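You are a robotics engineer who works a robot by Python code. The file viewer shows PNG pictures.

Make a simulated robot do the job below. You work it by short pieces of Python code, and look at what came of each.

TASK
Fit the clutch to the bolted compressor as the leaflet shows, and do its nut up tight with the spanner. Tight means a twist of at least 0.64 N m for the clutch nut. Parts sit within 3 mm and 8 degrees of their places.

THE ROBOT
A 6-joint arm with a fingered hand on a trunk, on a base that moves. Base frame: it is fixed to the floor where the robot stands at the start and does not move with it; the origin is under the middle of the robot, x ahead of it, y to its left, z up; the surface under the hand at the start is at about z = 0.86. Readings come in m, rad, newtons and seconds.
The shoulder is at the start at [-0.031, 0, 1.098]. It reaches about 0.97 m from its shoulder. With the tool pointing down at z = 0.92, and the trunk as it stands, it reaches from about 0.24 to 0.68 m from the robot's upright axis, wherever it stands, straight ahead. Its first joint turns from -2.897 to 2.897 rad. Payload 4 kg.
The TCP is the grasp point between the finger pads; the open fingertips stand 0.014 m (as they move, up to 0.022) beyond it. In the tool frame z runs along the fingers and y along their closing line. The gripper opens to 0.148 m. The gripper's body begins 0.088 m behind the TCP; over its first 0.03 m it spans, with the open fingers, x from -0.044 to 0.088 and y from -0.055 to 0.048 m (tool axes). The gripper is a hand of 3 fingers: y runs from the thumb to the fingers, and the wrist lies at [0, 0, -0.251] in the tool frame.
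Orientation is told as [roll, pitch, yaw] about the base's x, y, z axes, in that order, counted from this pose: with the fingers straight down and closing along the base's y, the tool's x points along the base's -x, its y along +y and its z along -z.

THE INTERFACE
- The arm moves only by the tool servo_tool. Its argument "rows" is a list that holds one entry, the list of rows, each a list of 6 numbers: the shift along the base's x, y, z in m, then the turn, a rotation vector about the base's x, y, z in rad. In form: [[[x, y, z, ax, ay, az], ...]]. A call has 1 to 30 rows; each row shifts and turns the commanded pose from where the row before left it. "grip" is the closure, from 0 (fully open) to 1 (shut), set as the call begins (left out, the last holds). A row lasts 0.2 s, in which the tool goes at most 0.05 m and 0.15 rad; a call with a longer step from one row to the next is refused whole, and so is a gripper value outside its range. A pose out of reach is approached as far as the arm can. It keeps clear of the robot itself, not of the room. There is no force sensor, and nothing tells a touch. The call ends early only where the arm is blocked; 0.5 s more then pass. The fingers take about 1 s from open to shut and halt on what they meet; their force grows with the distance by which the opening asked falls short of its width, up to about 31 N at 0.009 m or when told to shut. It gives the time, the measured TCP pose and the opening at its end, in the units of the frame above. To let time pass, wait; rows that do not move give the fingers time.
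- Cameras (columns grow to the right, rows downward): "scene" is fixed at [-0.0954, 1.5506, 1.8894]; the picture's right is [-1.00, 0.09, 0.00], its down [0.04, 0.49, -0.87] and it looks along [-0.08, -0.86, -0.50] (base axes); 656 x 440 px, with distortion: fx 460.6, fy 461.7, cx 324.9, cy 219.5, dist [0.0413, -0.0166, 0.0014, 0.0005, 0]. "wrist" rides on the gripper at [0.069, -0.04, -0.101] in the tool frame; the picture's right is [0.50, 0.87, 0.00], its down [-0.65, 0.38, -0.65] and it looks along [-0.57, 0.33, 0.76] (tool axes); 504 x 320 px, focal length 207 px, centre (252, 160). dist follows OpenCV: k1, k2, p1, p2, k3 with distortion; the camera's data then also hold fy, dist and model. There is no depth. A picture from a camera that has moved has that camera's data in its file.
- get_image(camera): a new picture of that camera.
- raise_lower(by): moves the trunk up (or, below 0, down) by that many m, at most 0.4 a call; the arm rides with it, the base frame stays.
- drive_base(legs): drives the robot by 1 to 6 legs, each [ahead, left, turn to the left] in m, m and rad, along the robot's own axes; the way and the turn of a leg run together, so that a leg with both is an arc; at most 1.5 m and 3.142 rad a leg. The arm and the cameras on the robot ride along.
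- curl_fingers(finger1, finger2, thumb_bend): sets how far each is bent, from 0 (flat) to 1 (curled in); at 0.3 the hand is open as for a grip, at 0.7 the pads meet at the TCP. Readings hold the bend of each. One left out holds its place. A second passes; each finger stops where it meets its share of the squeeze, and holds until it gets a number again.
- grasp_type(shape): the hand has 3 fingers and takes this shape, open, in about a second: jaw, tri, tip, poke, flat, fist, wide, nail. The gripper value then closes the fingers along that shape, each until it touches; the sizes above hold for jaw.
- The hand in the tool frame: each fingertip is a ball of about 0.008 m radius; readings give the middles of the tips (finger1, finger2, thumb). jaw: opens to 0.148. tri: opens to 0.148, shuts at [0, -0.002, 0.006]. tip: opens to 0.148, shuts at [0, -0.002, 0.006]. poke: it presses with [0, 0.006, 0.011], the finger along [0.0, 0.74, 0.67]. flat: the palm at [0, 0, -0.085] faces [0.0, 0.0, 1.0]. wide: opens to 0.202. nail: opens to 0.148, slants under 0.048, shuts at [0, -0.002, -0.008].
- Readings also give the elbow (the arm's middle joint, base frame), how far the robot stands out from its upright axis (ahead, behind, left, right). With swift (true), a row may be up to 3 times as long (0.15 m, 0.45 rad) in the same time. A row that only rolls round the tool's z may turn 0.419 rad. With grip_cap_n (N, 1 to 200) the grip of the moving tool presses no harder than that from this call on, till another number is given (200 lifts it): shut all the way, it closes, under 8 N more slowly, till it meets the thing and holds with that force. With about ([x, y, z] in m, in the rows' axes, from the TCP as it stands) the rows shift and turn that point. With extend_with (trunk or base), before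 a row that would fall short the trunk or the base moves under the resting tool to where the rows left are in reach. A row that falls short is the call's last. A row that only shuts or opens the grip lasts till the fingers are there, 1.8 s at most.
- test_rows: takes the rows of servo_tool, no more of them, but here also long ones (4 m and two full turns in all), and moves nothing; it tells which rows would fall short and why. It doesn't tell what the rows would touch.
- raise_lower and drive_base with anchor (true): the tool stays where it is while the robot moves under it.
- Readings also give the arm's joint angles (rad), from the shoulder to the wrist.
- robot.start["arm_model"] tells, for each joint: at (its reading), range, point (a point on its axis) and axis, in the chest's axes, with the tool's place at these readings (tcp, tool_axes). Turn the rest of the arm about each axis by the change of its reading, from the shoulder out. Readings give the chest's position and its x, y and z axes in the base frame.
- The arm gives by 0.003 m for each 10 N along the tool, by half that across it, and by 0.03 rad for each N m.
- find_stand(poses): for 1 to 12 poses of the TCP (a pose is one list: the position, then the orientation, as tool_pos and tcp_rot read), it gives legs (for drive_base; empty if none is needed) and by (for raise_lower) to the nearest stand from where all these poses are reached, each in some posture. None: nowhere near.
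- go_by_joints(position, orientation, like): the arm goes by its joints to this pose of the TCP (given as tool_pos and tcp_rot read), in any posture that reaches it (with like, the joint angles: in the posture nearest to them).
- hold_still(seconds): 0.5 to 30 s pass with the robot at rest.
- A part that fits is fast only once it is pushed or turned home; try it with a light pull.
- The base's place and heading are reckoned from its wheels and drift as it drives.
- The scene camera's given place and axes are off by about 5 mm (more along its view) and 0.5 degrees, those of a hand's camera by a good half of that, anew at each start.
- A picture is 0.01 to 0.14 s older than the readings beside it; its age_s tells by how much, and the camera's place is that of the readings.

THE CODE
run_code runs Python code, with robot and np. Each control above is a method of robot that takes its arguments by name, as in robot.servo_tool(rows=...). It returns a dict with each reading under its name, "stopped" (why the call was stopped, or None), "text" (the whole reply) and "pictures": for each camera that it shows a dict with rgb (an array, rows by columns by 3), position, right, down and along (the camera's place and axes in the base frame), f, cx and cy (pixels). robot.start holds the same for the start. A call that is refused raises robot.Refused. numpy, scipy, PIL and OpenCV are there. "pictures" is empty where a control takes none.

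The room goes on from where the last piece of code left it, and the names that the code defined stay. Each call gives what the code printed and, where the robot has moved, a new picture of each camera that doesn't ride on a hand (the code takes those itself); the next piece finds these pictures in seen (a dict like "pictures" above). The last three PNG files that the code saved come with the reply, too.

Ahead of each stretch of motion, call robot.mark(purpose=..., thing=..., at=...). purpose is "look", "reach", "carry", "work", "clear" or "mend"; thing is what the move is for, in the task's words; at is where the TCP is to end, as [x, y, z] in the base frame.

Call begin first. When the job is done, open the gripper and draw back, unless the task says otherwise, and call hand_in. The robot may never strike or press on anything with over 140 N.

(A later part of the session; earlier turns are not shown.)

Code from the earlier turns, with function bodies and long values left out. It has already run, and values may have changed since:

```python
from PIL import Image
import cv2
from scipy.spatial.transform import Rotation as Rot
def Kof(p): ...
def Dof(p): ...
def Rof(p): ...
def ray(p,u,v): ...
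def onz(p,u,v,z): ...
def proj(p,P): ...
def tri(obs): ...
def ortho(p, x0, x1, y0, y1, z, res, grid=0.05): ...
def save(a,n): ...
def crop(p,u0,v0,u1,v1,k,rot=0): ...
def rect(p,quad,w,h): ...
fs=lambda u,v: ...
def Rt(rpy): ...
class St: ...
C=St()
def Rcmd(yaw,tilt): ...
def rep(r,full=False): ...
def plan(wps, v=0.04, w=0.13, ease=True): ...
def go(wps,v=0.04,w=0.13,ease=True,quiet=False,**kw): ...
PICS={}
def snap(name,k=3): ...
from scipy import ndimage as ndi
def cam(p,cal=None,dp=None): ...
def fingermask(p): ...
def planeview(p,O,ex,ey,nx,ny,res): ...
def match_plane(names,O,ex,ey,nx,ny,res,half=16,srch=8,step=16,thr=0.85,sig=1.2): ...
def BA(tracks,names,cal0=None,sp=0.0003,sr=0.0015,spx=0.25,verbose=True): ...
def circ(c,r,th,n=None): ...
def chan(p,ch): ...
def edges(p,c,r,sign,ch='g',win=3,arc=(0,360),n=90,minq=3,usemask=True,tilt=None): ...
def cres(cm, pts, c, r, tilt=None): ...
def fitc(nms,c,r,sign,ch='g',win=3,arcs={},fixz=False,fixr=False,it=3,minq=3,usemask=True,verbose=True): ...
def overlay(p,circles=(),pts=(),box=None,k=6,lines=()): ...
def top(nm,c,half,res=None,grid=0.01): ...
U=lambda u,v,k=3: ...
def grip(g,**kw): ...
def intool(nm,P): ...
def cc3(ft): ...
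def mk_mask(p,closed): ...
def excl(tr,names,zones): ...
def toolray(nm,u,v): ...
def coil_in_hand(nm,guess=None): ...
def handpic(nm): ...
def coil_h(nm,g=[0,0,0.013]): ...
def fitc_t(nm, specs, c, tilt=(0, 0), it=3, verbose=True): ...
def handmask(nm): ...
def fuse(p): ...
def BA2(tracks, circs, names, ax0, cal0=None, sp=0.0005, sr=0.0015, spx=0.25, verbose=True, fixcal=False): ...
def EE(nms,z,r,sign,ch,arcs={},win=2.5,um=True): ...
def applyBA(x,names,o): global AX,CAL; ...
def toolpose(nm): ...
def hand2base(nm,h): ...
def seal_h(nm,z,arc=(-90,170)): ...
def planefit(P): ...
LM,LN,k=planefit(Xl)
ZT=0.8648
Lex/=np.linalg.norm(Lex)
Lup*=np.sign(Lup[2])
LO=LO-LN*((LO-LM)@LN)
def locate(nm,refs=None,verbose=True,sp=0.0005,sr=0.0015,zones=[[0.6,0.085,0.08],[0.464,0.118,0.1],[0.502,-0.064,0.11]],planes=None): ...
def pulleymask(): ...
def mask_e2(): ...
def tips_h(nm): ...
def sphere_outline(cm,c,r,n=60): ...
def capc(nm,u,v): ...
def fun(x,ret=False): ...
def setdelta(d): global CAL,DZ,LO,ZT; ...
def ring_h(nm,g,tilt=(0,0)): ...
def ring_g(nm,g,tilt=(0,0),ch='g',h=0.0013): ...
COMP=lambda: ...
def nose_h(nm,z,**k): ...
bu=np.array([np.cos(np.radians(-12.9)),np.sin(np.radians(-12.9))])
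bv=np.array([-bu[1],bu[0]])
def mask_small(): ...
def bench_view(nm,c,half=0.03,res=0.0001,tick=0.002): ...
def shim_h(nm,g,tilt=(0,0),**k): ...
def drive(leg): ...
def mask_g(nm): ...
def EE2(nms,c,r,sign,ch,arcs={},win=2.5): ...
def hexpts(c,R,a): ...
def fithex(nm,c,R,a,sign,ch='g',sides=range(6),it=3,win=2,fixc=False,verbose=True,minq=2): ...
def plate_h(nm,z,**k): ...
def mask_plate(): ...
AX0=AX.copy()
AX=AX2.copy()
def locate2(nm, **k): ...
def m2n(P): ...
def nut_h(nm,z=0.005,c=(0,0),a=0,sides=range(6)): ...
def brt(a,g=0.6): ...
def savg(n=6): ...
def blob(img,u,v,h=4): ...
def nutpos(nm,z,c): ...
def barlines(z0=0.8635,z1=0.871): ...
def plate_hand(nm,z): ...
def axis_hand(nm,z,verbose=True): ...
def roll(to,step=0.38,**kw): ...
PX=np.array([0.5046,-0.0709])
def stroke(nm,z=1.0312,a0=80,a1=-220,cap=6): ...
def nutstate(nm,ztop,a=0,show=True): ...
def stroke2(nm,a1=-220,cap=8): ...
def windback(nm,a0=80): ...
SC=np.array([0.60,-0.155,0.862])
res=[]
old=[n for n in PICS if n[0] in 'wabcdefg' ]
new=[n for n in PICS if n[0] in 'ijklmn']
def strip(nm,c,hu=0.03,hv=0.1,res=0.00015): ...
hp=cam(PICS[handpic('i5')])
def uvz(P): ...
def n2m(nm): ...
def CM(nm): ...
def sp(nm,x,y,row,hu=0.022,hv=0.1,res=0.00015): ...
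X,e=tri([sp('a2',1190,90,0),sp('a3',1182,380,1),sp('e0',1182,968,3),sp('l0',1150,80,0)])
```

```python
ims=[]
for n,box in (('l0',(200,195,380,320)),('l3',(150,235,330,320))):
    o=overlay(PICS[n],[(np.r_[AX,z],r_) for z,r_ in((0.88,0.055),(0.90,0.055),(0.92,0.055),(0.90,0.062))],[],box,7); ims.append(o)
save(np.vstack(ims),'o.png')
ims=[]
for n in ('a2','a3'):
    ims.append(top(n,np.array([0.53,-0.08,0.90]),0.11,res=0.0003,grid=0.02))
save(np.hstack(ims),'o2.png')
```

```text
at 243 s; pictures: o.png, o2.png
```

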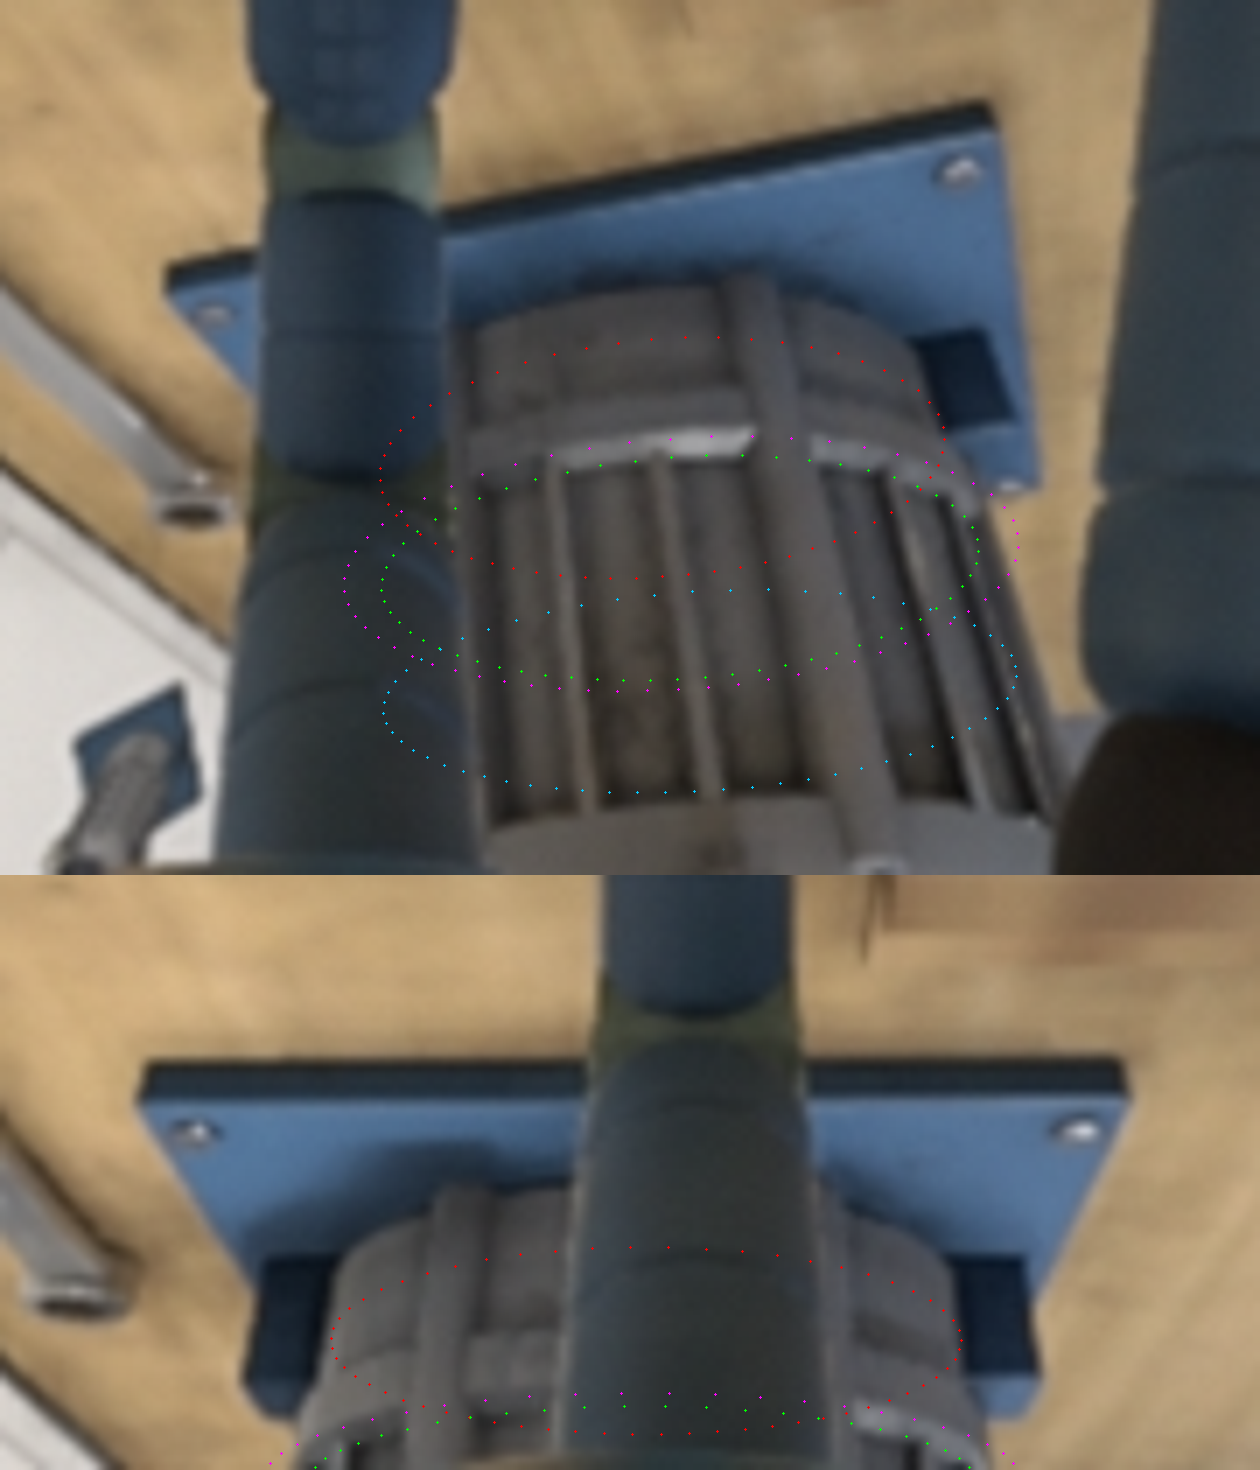

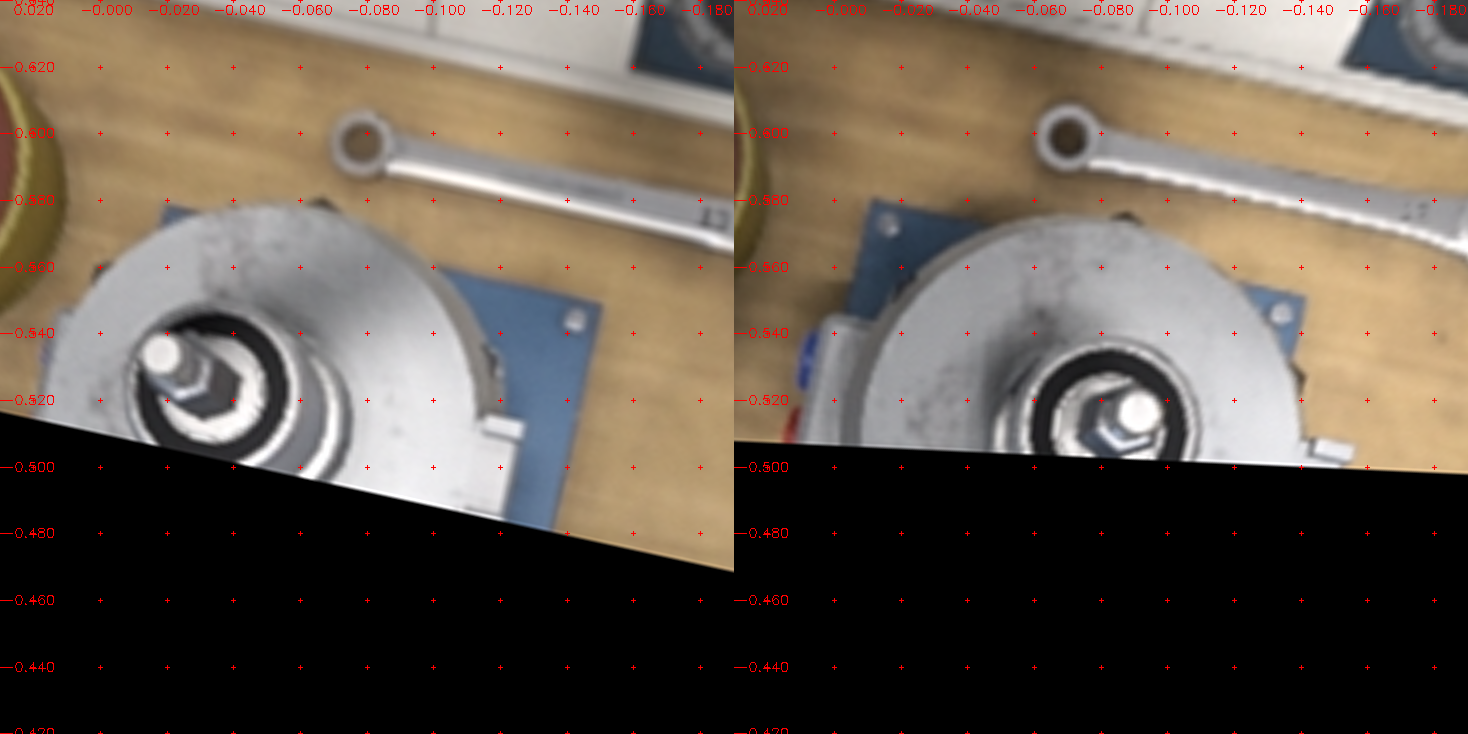

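```python
windback('n6o',20)
T,Rw=toolpose('n6o'); print(T); nutstate('n6o',1.0372)
save(np.hstack([brt(crop(PICS[n],232,128,267,178,14)) for n in('n4o','n5o','n6o')]),'o.png')
save(crop(PICS['n6o'],0,0,504,320,3),'o2.png')
```

```text
t 246.6 pos [ 0.5037 -0.0713  1.0337] err mm [-0.9 -0.4  0.5] yaw 20.0 rot err [ 0.005  0.003 -0.001] w 0.0206 bend [0.7, 0.7, 0.57] stop None
[ 0.5037 -0.0719  1.0336]
  hex [2.43 0.83 3.59] AF 13.68 a -35.5
  hex [2.41 0.83 3.59] AF 13.68 a 24.6
  hex [2.42 0.82 3.59] AF 13.68 a 24.4
axis [  1.67   0.5  -13.61]
at 247 s; pictures: scene, o.png, o2.png
```

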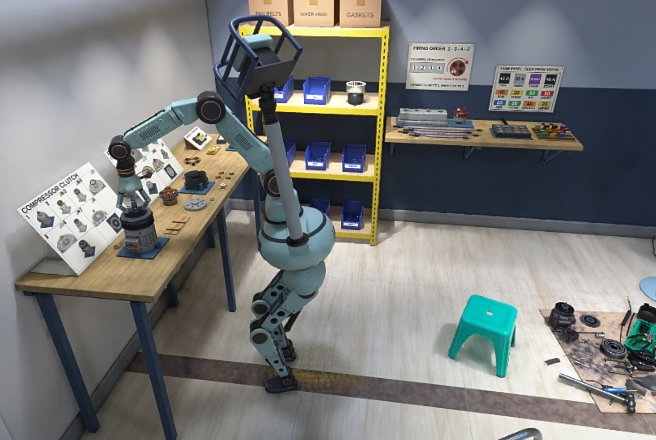

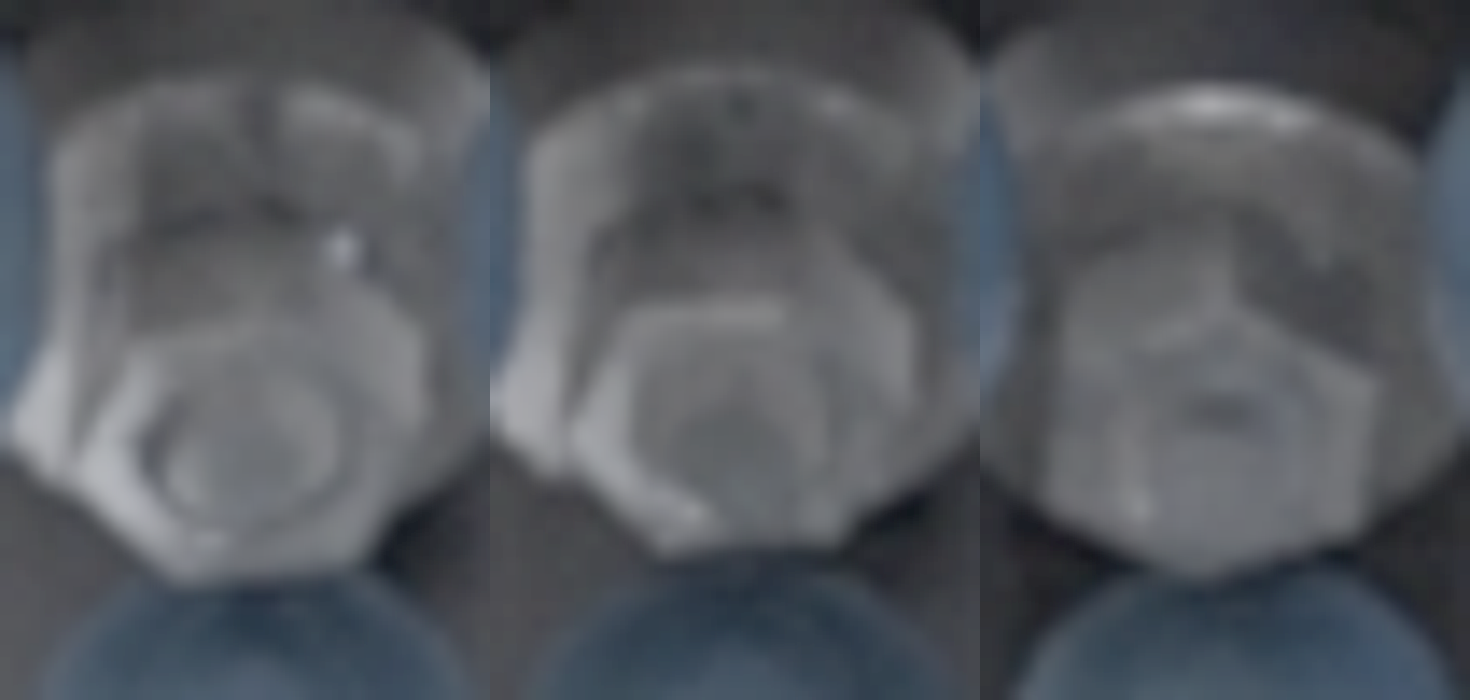

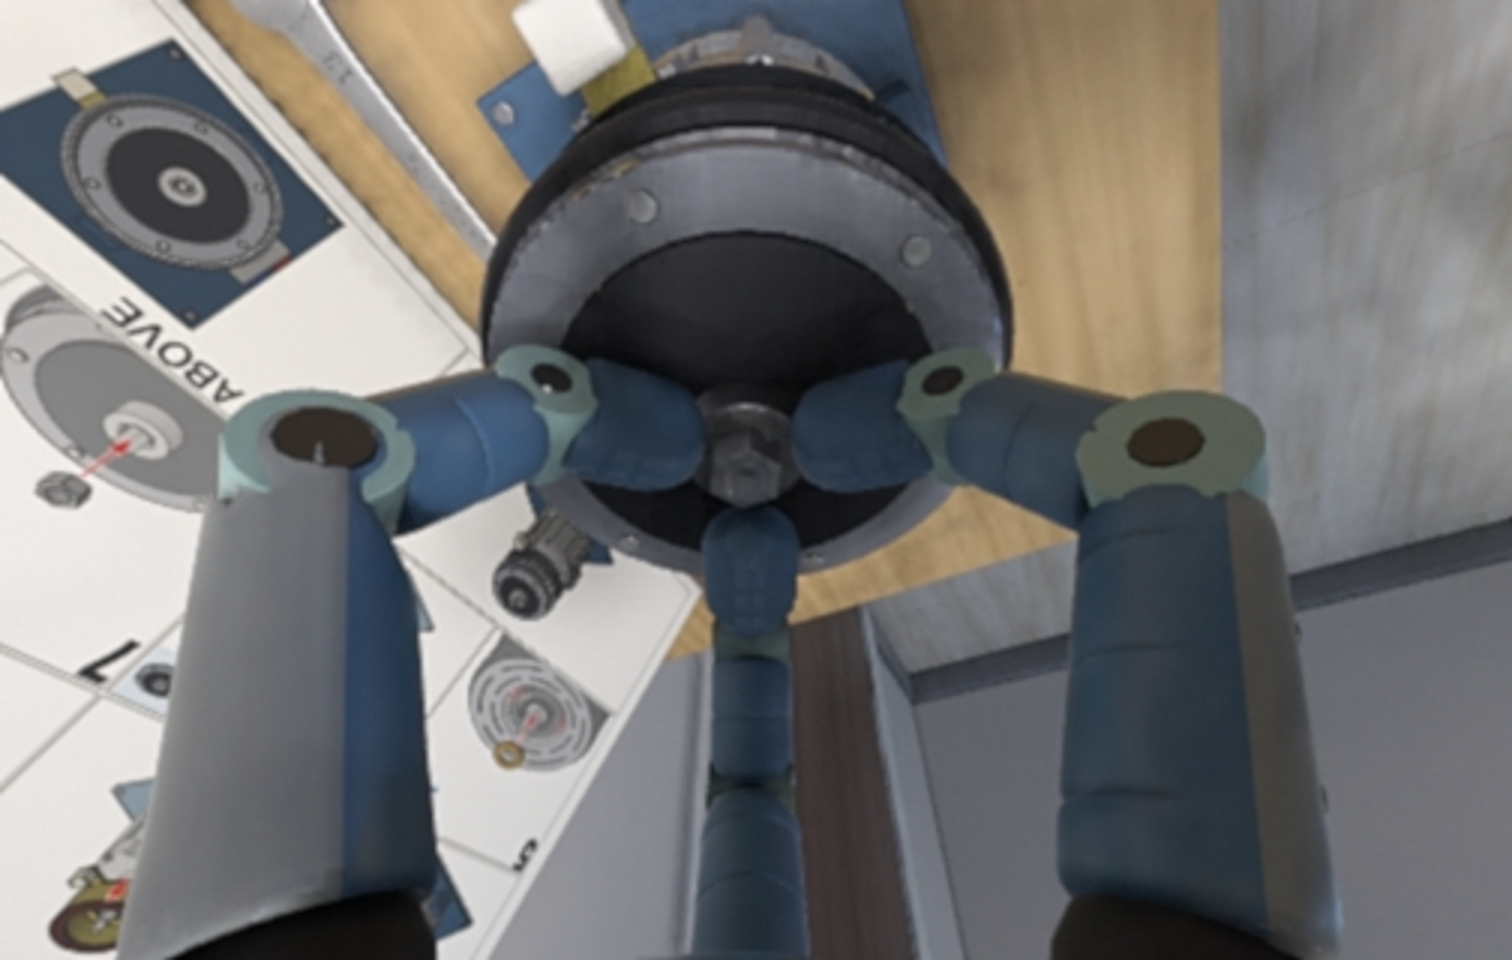

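```python
e30=np.array([np.cos(np.radians(30)),np.sin(np.radians(30))])
def nuth(nm,zg,a):
    T,Rw=toolpose(nm); h=handpic(nm); PICS[h]['mask']=mask_small(); hp=cam(PICS[h])
    zd=1.020-T[2]
    c2,_,_=fitc([h],[0,0,zd],0.0414,1,fixr=True,fixz=True,arcs={h:(130,290)},usemask=True,verbose=False)
    hx=fithex(h,np.r_[c2[:2],zg-T[2]],0.0077,a,-1,ch='g',verbose=False,win=2.5,minq=1)
    off=(hx[0][:2]-c2[:2])@e30; slope=np.linalg.norm(hp['position'][:2])/(hp['position'][2]-hx[0][2])
    print(nm,'top over hub %.2f'%((zg+off/slope-1.0303)*1e3),'AF %.2f'%(hx[1]*1732),'a %.1f'%hx[2],'lat %.2f'%((hx[0][:2]-c2[:2])@[-e30[1],e30[0]]*1e3)); return h,hx,c2,zd
ims=[]
for n,zg,a in (('m3',1.0425,0),('n1o',1.0415,3),('n2o',1.041,8),('n3o',1.0405,10),('n4o',1.0394,6),('n5o',1.0384,3),('n6o',1.038,24.5)):
    h,hx,c2,zd=nuth(n,zg,a)
    if n in('n4o','n5o','n6o'): ims.append(brt(overlay(PICS[h],[(np.r_[c2[:2],zd+0.0103],0.0128)],[],(232,128,267,178),14,lines=[hexpts(*hx),hexpts(np.r_[c2[:2],zd+0.0103],0.0075,hx[2])])))
save(np.hstack(ims),'o.png')
```

```text
m3 top over hub 12.49 AF 13.12 a -2.2 lat -0.05
n1o top over hub 11.17 AF 13.40 a 2.2 lat 0.09
n2o top over hub 10.58 AF 13.16 a 10.1 lat 0.28
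n3o top over hub 10.29 AF 13.80 a 10.7 lat 0.38
n4o top over hub 8.77 AF 13.87 a 7.3 lat 0.53
n5o top over hub 7.93 AF 13.66 a 6.8 lat 0.66
n6o top over hub 7.83 AF 13.55 a 24.6 lat -0.07
at 247 s; pictures: o.png
```

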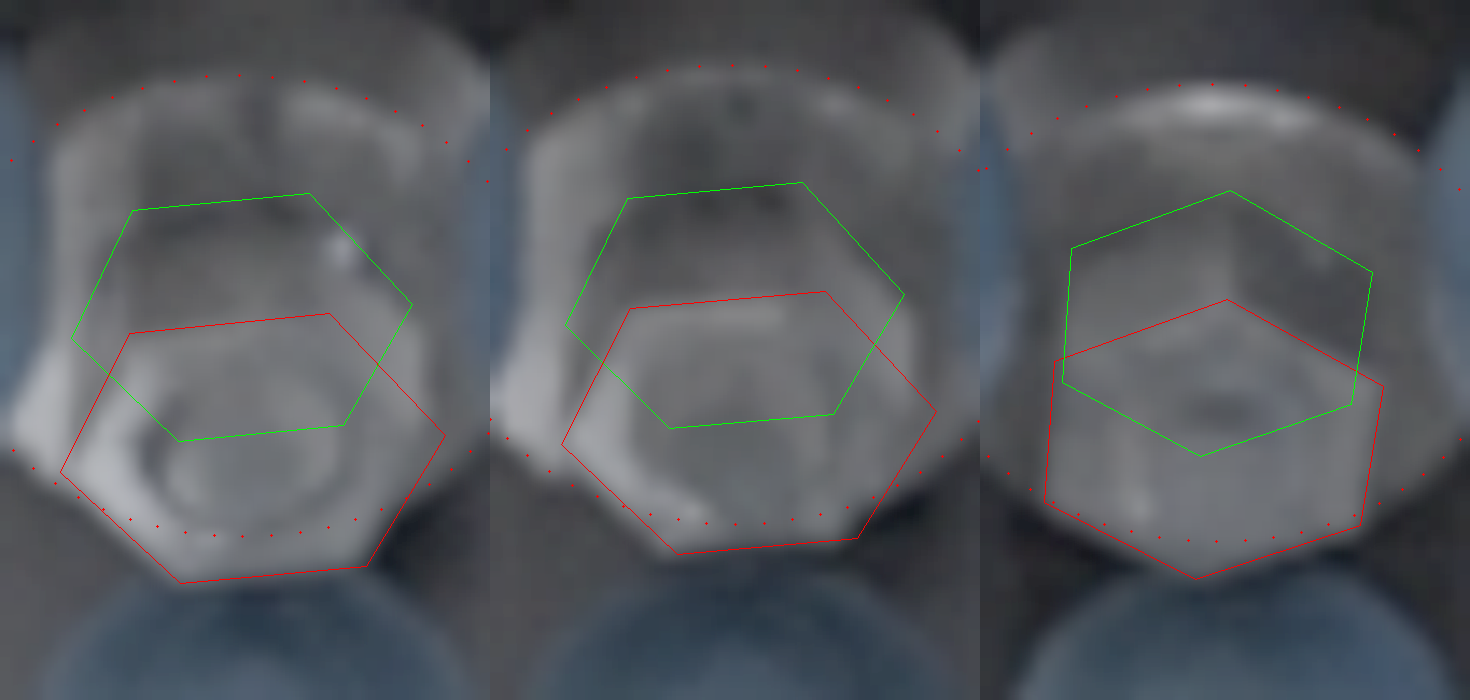

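```python
r=go([(np.r_[PX+[0.0008,0.0005],1.0326],44.5)],v=0.004,w=0.145,ease=False)
r=robot.servo_tool(rows=[[[0,0,0,0,0,0]]],grip=1.0,grip_cap_n=10); rep(r)
snap('n7a',0); fuse(PICS['n7a'])
r=go([(None,17)],w=0.12,ease=False); print(r['fingertips'])
snap('n7b',0); fuse(PICS['n7b'])
r=robot.servo_tool(rows=[[[0,0,0,0,0,0]]],grip=0.80); rep(r)
snap('n7',0); fuse(PICS['n7'])
for a in (0,20,40): h,hx,c2,zd=nuth('n7',1.038,a)
save(np.hstack([brt(crop(PICS[n],232,128,267,178,14)) for n in('n7a','n7b','n7')]),'o.png')
```

```text
t 247.5 pos [ 0.5035 -0.0708  1.0328] err mm [-1.9 -0.4  0.2] yaw 44.5 rot err [0.003 0.004 0.005] w 0.0206 bend [0.7, 0.7, 0.57] stop None
t 248.6 pos [ 0.5036 -0.0707  1.0331] err mm [-1.8 -0.3  0.5] yaw 44.5 rot err [0.001 0.004 0.001] w 0.0093 bend [0.73, 0.73, 0.61] stop None
t 249.9 pos [ 0.5066 -0.0714  1.0328] err mm [ 1.2 -1.   0.2] yaw 17.0 rot err [0.003 0.002 0.005] w 0.0097 bend [0.72, 0.73, 0.61] stop None
[[0.0115, 0.005, -0.0077], [-0.0089, 0.0082, -0.0086], [-0.001, -0.0135, -0.008]]
t 251.1 pos [ 0.5048 -0.0704  1.0326] err mm [-0.6  0.   0. ] yaw 17.0 rot err [0.002 0.003 0.004] w 0.03 bend [0.67, 0.67, 0.55] stop None
n7 top over hub 7.53 AF 13.55 a 27.6 lat 0.05
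n7 top over hub 7.53 AF 13.54 a 27.4 lat 0.04
n7 top over hub 7.52 AF 13.53 a 27.3 lat 0.04
at 251 s; pictures: scene, o.png
```

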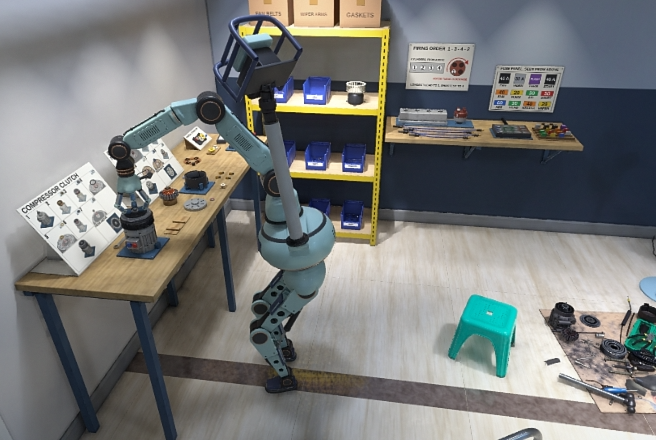

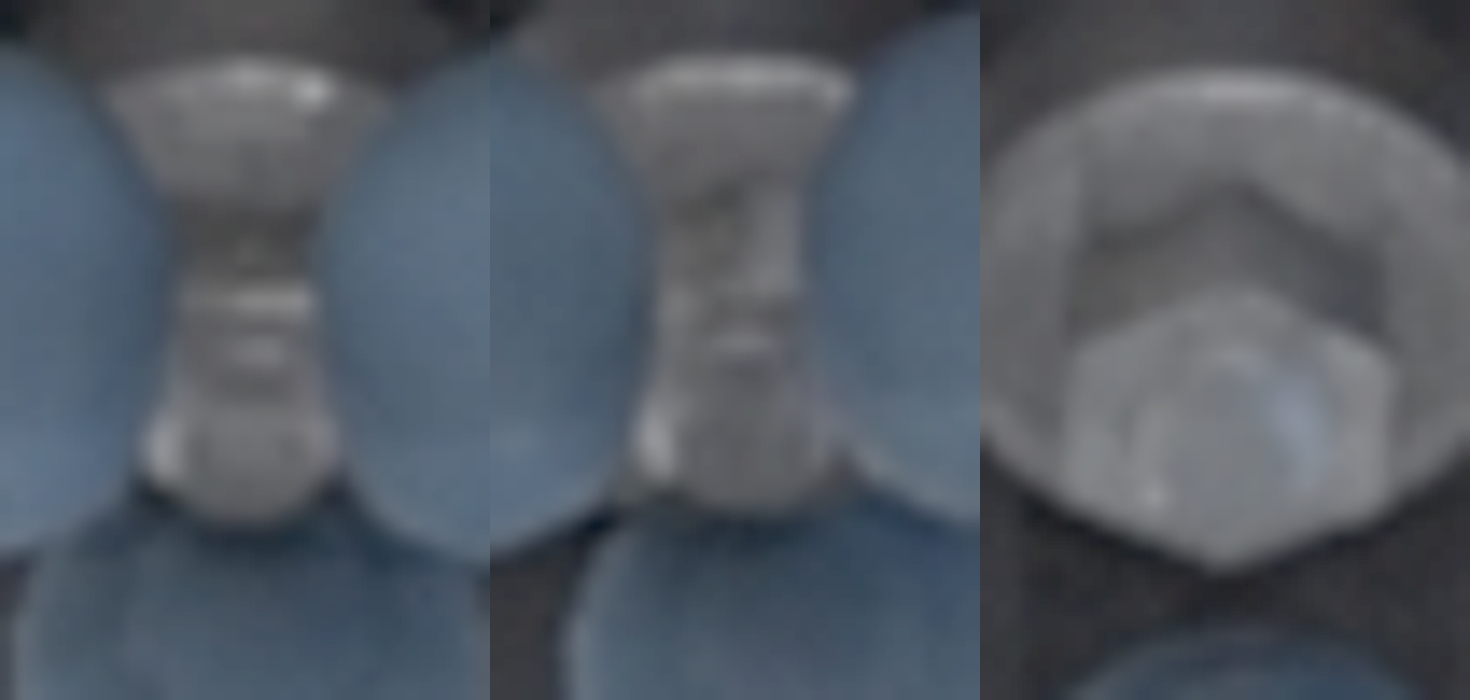

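```python
def rivets(nm,guess=16.7):
    T,Rw=toolpose(nm); h=handpic(nm); PICS[h]['mask']=mask_small(); hp=cam(PICS[h]); zd=1.020-T[2]
    c2,_,_=fitc([h],[0,0,zd],0.0414,1,fixr=True,fixz=True,arcs={h:(130,290)},usemask=True,verbose=False)
    yaw=np.degrees(PICS[nm]['rd']['tcp_rot'][2]); out=[]
    g=ndi.gaussian_filter(chan(PICS[nm],'g'),0.5); gy,gx=np.gradient(g); gm=np.hypot(gx,gy); th=np.linspace(0,2*np.pi,24,endpoint=False)
    for k in range(6):
        a=(guess+60*k-yaw)%360
        if not 150<a<270: continue
        best=(0,)
        for da in np.arange(-12,12,0.2):
            for r_ in np.arange(0.046,0.0505,0.0003):
                c=np.r_[c2[:2]+r_*np.array([np.cos(np.radians(a+da)),np.sin(np.radians(a+da))]),zd+0.0005]
                uv=proj(hp,circ(c,0.0026,th)); s=ndi.map_coordinates(gm,[uv[:,1],uv[:,0]],order=1); s=np.sqrt(s).mean()
                if s>best[0]: best=(s,da,r_)
        out.append((round(best[1],1),round(best[2],4)))
    print(nm,'yaw %.1f'%yaw,out)
for n in ('i5','m0','m3','n1o','n2o','n3o','n5o','n6o','n7'): rivets(n)
save(np.hstack([crop(PICS['n7'],0,5,125,115,7), np.array(Image.fromarray(top('i5',np.r_[AX,1.02],0.065,res=0.13/770,grid=0.02)).resize((770,770)))]),'o.png')
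```

```text
i5 yaw -73.5 [(np.float64(0.2), np.float64(0.0481)), (np.float64(0.4), np.float64(0.0487))]
m0 yaw 79.8 [(np.float64(-0.4), np.float64(0.0484)), (np.float64(-0.8), np.float64(0.0487))]
m3 yaw 79.8 [(np.float64(-0.2), np.float64(0.0484)), (np.float64(-0.8), np.float64(0.0484))]
n1o yaw 80.0 [(np.float64(-0.0), np.float64(0.0484)), (np.float64(-0.6), np.float64(0.0487))]
n2o yaw 80.1 [(np.float64(-4.2), np.float64(0.0487)), (np.float64(-5.8), np.float64(0.0487))]
n3o yaw 80.2 [(np.float64(-4.4), np.float64(0.049)), (np.float64(-5.8), np.float64(0.0484))]
n5o yaw 80.2 [(np.float64(-4.4), np.float64(0.0487)), (np.float64(-6.0), np.float64(0.0487))]
n6o yaw 19.9 [(np.float64(-5.4), np.float64(0.0487)), (np.float64(-5.6), np.float64(0.0487))]
n7 yaw 17.2 [(np.float64(-5.2), np.float64(0.0487)), (np.float64(-6.0), np.float64(0.0484))]
at 251 s; pictures: o.png
```

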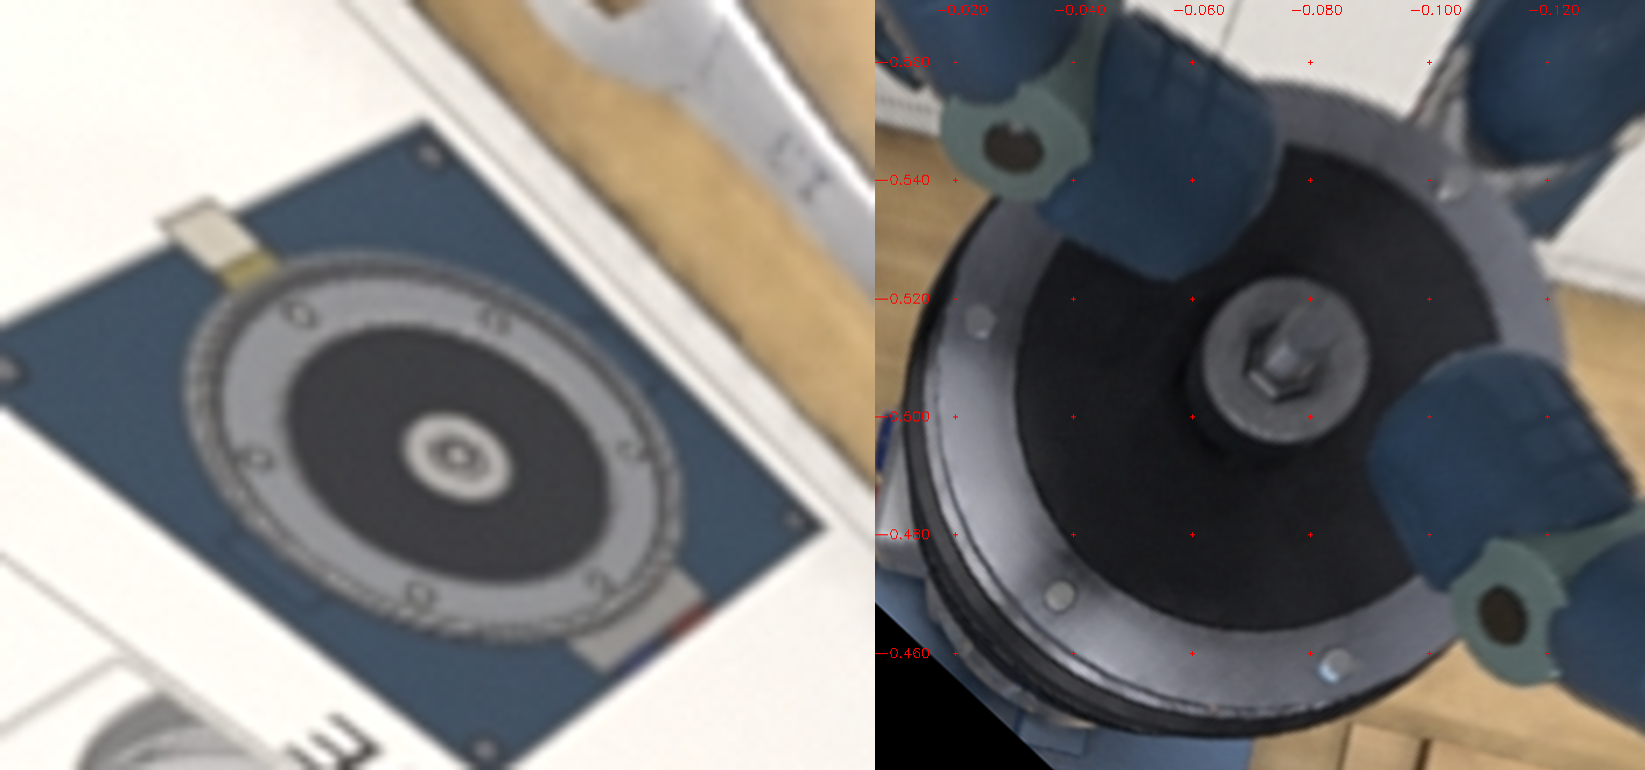

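```python
def W(u,v,z=None):
    q=AX+Rot.from_rotvec([0,0,-0.0042]).apply(np.r_[u*bu+v*bv,0])[:2]; return q if z is None else np.r_[q,z]
def UV(P):
    d=Rot.from_rotvec([0,0,0.0042]).apply(np.r_[P[:2]-AX,0])[:2]; return np.r_[d@bu,d@bv,P[2:]]
PICS['l3']['mask']=mask_small(); locate2('l3',sp=0.0008,sr=0.004)
PICS['n6o']['mask']=PICS['i1']['mask']; locate2('n6o',sp=0.0008,sr=0.004)
cr=lambda x,y,b,k:(b[0]+x/k-.5,b[1]+y/k-.5)
X,e=tri([(cam(PICS['l0']),*cr(166,291,(200,195),7)),(cam(PICS['l3']),*cr(139,1100-875,(150,235),7)),(cam(PICS['n6o']),*U(476,102))]); print('plate top corner',UV(X),e)
print('bottom corner',UV(onz(cam(PICS['l3']),*cr(146,1062-875,(150,235),7),0.8595)))
for q in (W(0.116,-0.075,0.90),W(0.111,-0.075,0.858)):
    print(robot.test_rows(rows=[[np.r_[W(0.116,-0.075,1.05)-C.p,0,0,0].tolist(),np.r_[q-W(0.116,-0.075,1.05),0,0,0].tolist()]])['text'])
save(np.vstack([strip('n6o',W(0.11,-0.07,z),hu=0.05,hv=0.1) for z in (0.865,)]),'o.png')
```

```text
l3 n 19 med 0.19 dp [ 0.45 -0.58 -0.17 -1.68 -1.4   3.17] sd [0.45 0.43 0.46 2.   2.86 1.97] TCP [ 0.4423 -0.2803  0.8593] -cmd [ 1.25 -1.7   2.78]
n6o n 78 med 0.1 dp [-0.04  0.06 -0.28 -2.07 -0.91  3.77] sd [0.23 0.34 0.21 1.2  1.14 1.04] TCP [ 0.5005 -0.0647  1.0333] -cmd [-0.91 -0.94  0.13]
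plate top corner [ 0.0742 -0.0744  0.8655] [array([-0.22,  0.09]), array([ 0.25, -0.07]), array([ 0.06, -0.  ])]
bottom corner [ 0.0755 -0.0731  0.8595]
every row is in reach
fingertips at the last pose, as now bent (base frame): [[0.579, -0.167, 0.908], [0.617, -0.154, 0.908], [0.608, -0.193, 0.908]]
every row is in reach
fingertips at the last pose, as now bent (base frame): [[0.574, -0.166, 0.866], [0.612, -0.153, 0.866], [0.603, -0.192, 0.866]]
at 251 s; pictures: scene, o.png
```

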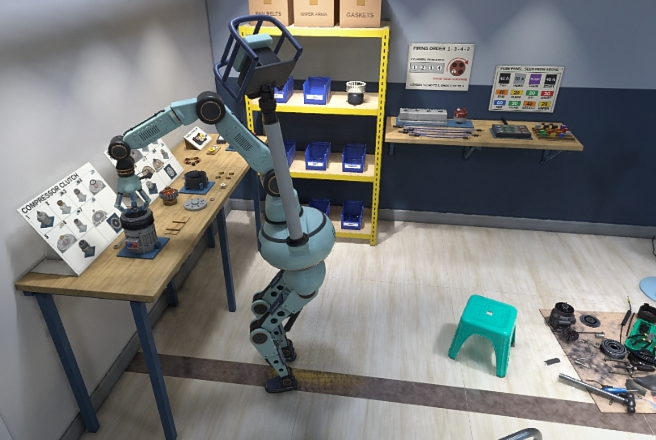

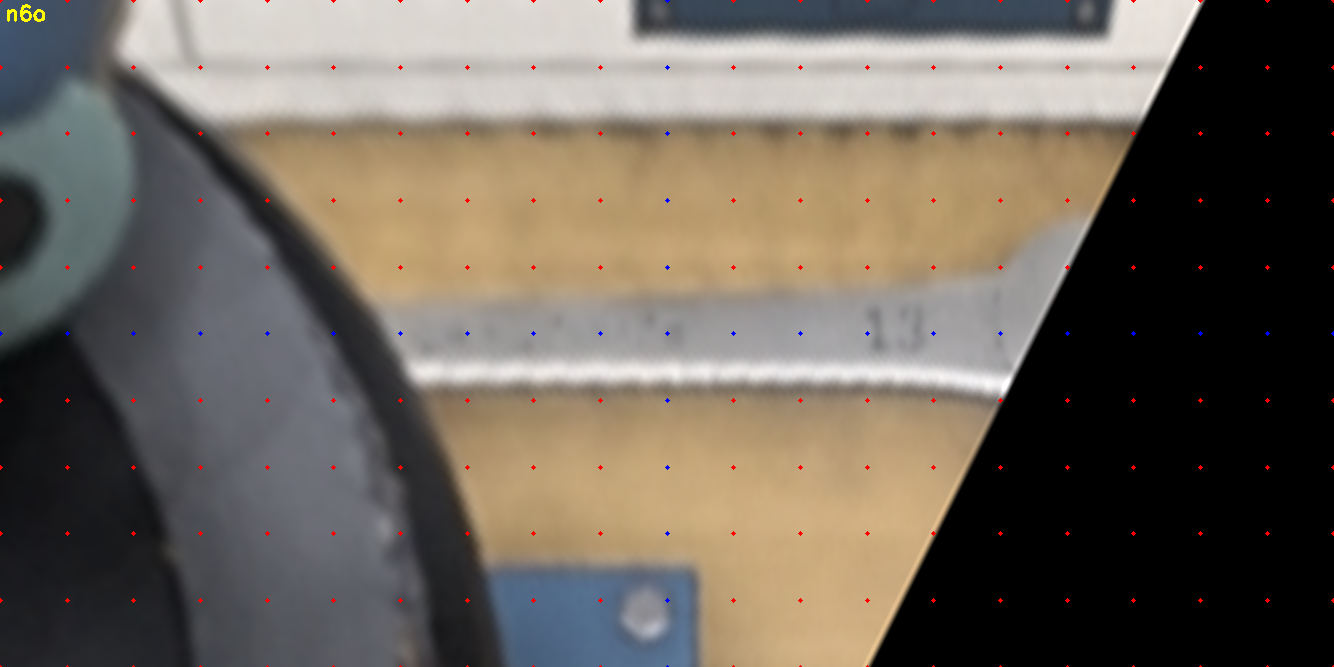

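```python
robot.mark(purpose='clear',thing='clutch nut',at=[0.505,-0.07,1.055])
r=go([(np.r_[C.p[:2],1.052],17)],v=0.02,ease=False,quiet=True)
robot.mark(purpose='reach',thing='spanner',at=W(0.112,-0.08,0.86).tolist())
r=go([(W(0.06,-0.048,1.058),17),(W(0.112,-0.085,1.035),17),(W(0.116,-0.083,0.96),17),(W(0.1136,-0.080,0.886),17.3)],v=0.04)
p=snap('o0',3); fuse(p); print(r['fingertips']); p['mask']=PICS['l0']['mask']; T,_=locate2('o0',sp=0.0008,sr=0.004); print(UV(T))
save(np.vstack([strip('o0',W(0.11,-0.07,z),hu=0.05,hv=0.1) for z in (0.865,)]),'o.png')
```

```text
t 254.0 pos [ 0.598  -0.1755  0.8868] err mm [ 0.2 -0.3  0.8] yaw 17.3 rot err [ 0.003  0.001 -0.001] w 0.0301 bend [0.67, 0.67, 0.55] stop None
[[0.0203, 0.0104, -0.0082], [-0.0206, 0.0114, -0.0081], [-0.0005, -0.023, -0.0082]]
o0 n 18 med 0.09 dp [-0.32  0.2   0.15 -2.12  0.03  0.92] sd [0.56 0.41 0.36 1.63 3.41 2.  ] TCP [ 0.595  -0.1691  0.8865] -cmd [ 0.34 -0.98  0.55]
[ 0.1142 -0.0809  0.8865]
at 254 s; pictures: scene, o0.png, o.png
```

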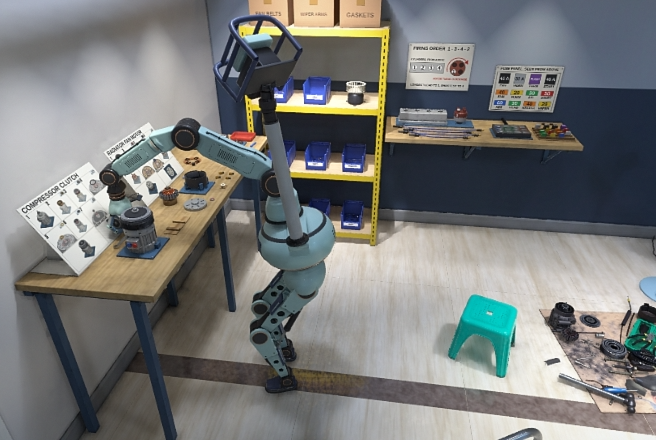

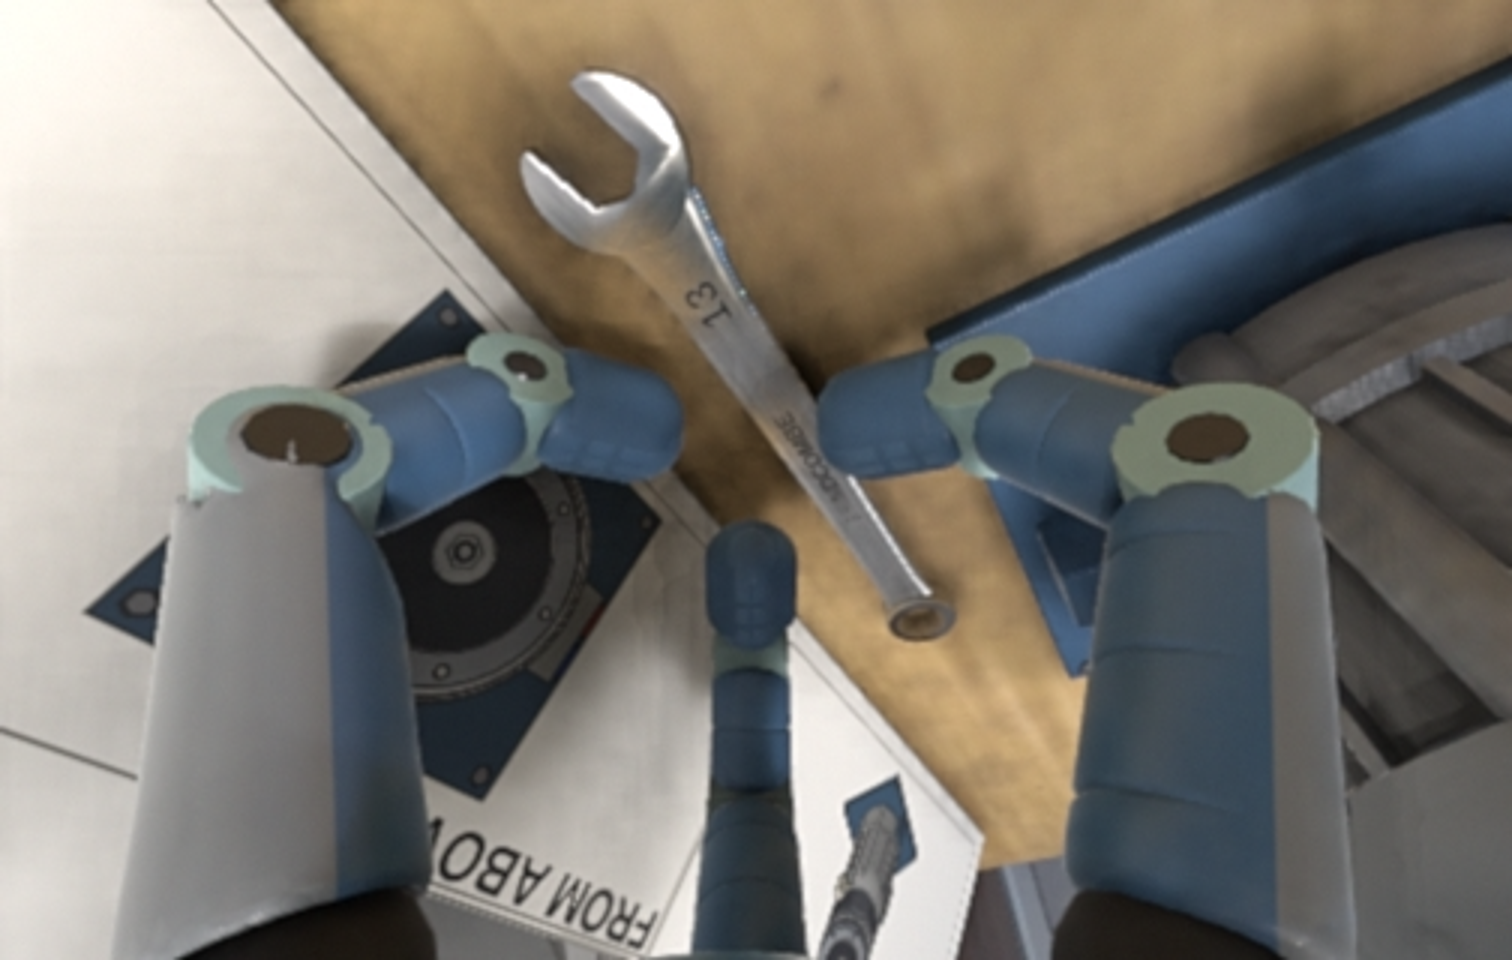

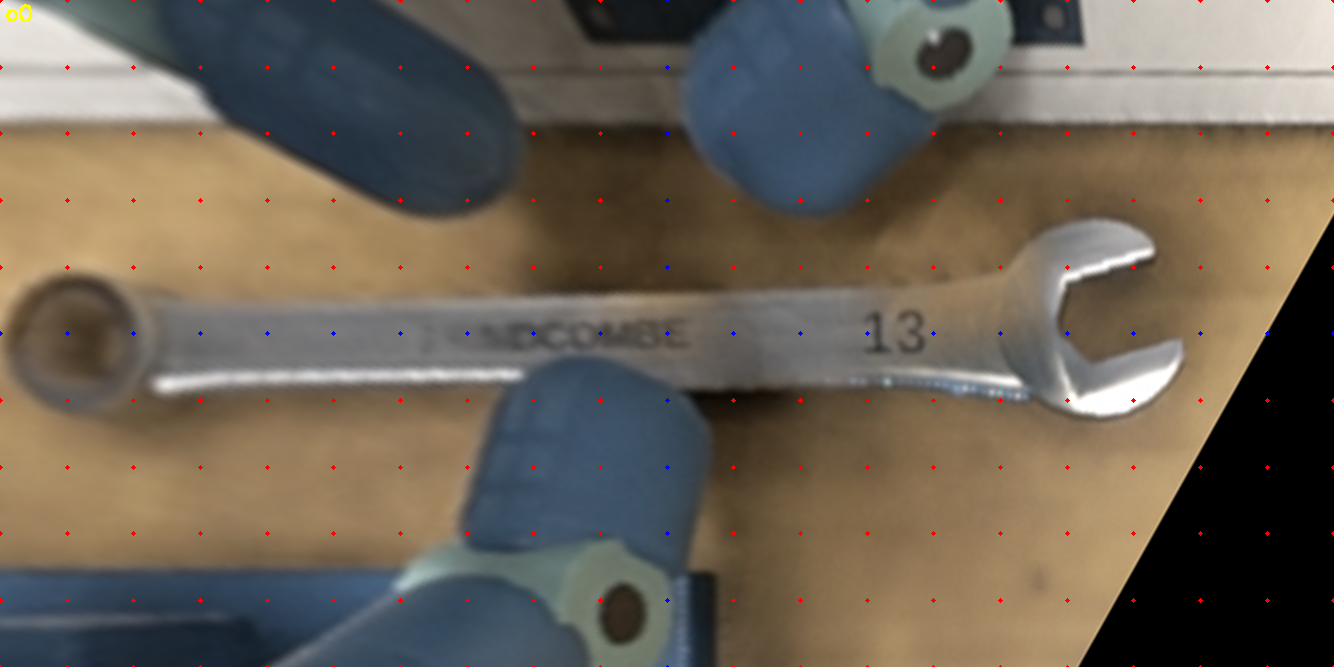

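```python
r=go([(W(0.1134,-0.0795,0.868),17.6),(W(0.1130,-0.0795,0.8635),17.6),(W(0.1110,-0.0795,0.8590),17.6)],v=0.005)
p=snap('o1',3); fuse(p); print(r['fingertips']); p['mask']=PICS['l0']['mask']; T,_=locate2('o1',sp=0.0008,sr=0.004); print(UV(T))
save(np.vstack([strip('o1',W(0.11,-0.07,z),hu=0.05,hv=0.1) for z in (0.865,)]),'o.png')
```

```text
t 255.9 pos [ 0.5958 -0.1756  0.8593] err mm [ 0.4 -1.4  0.3] yaw 17.6 rot err [ 0.004  0.003 -0.006] w 0.03 bend [0.67, 0.67, 0.55] stop None
[[0.0202, 0.0101, -0.0076], [-0.0206, 0.0114, -0.0081], [-0.0005, -0.023, -0.0082]]
o1 n 5 med 0.17 dp [-0.22 -0.11 -0.1   0.44 -0.23  0.41] sd [0.58 0.7  0.55 3.17 3.64 2.92] TCP [ 0.5922 -0.1687  0.8599] -cmd [-0.07 -1.7   0.89]
[ 0.1113 -0.0812  0.8599]
at 256 s; pictures: scene, o1.png, o.png
```

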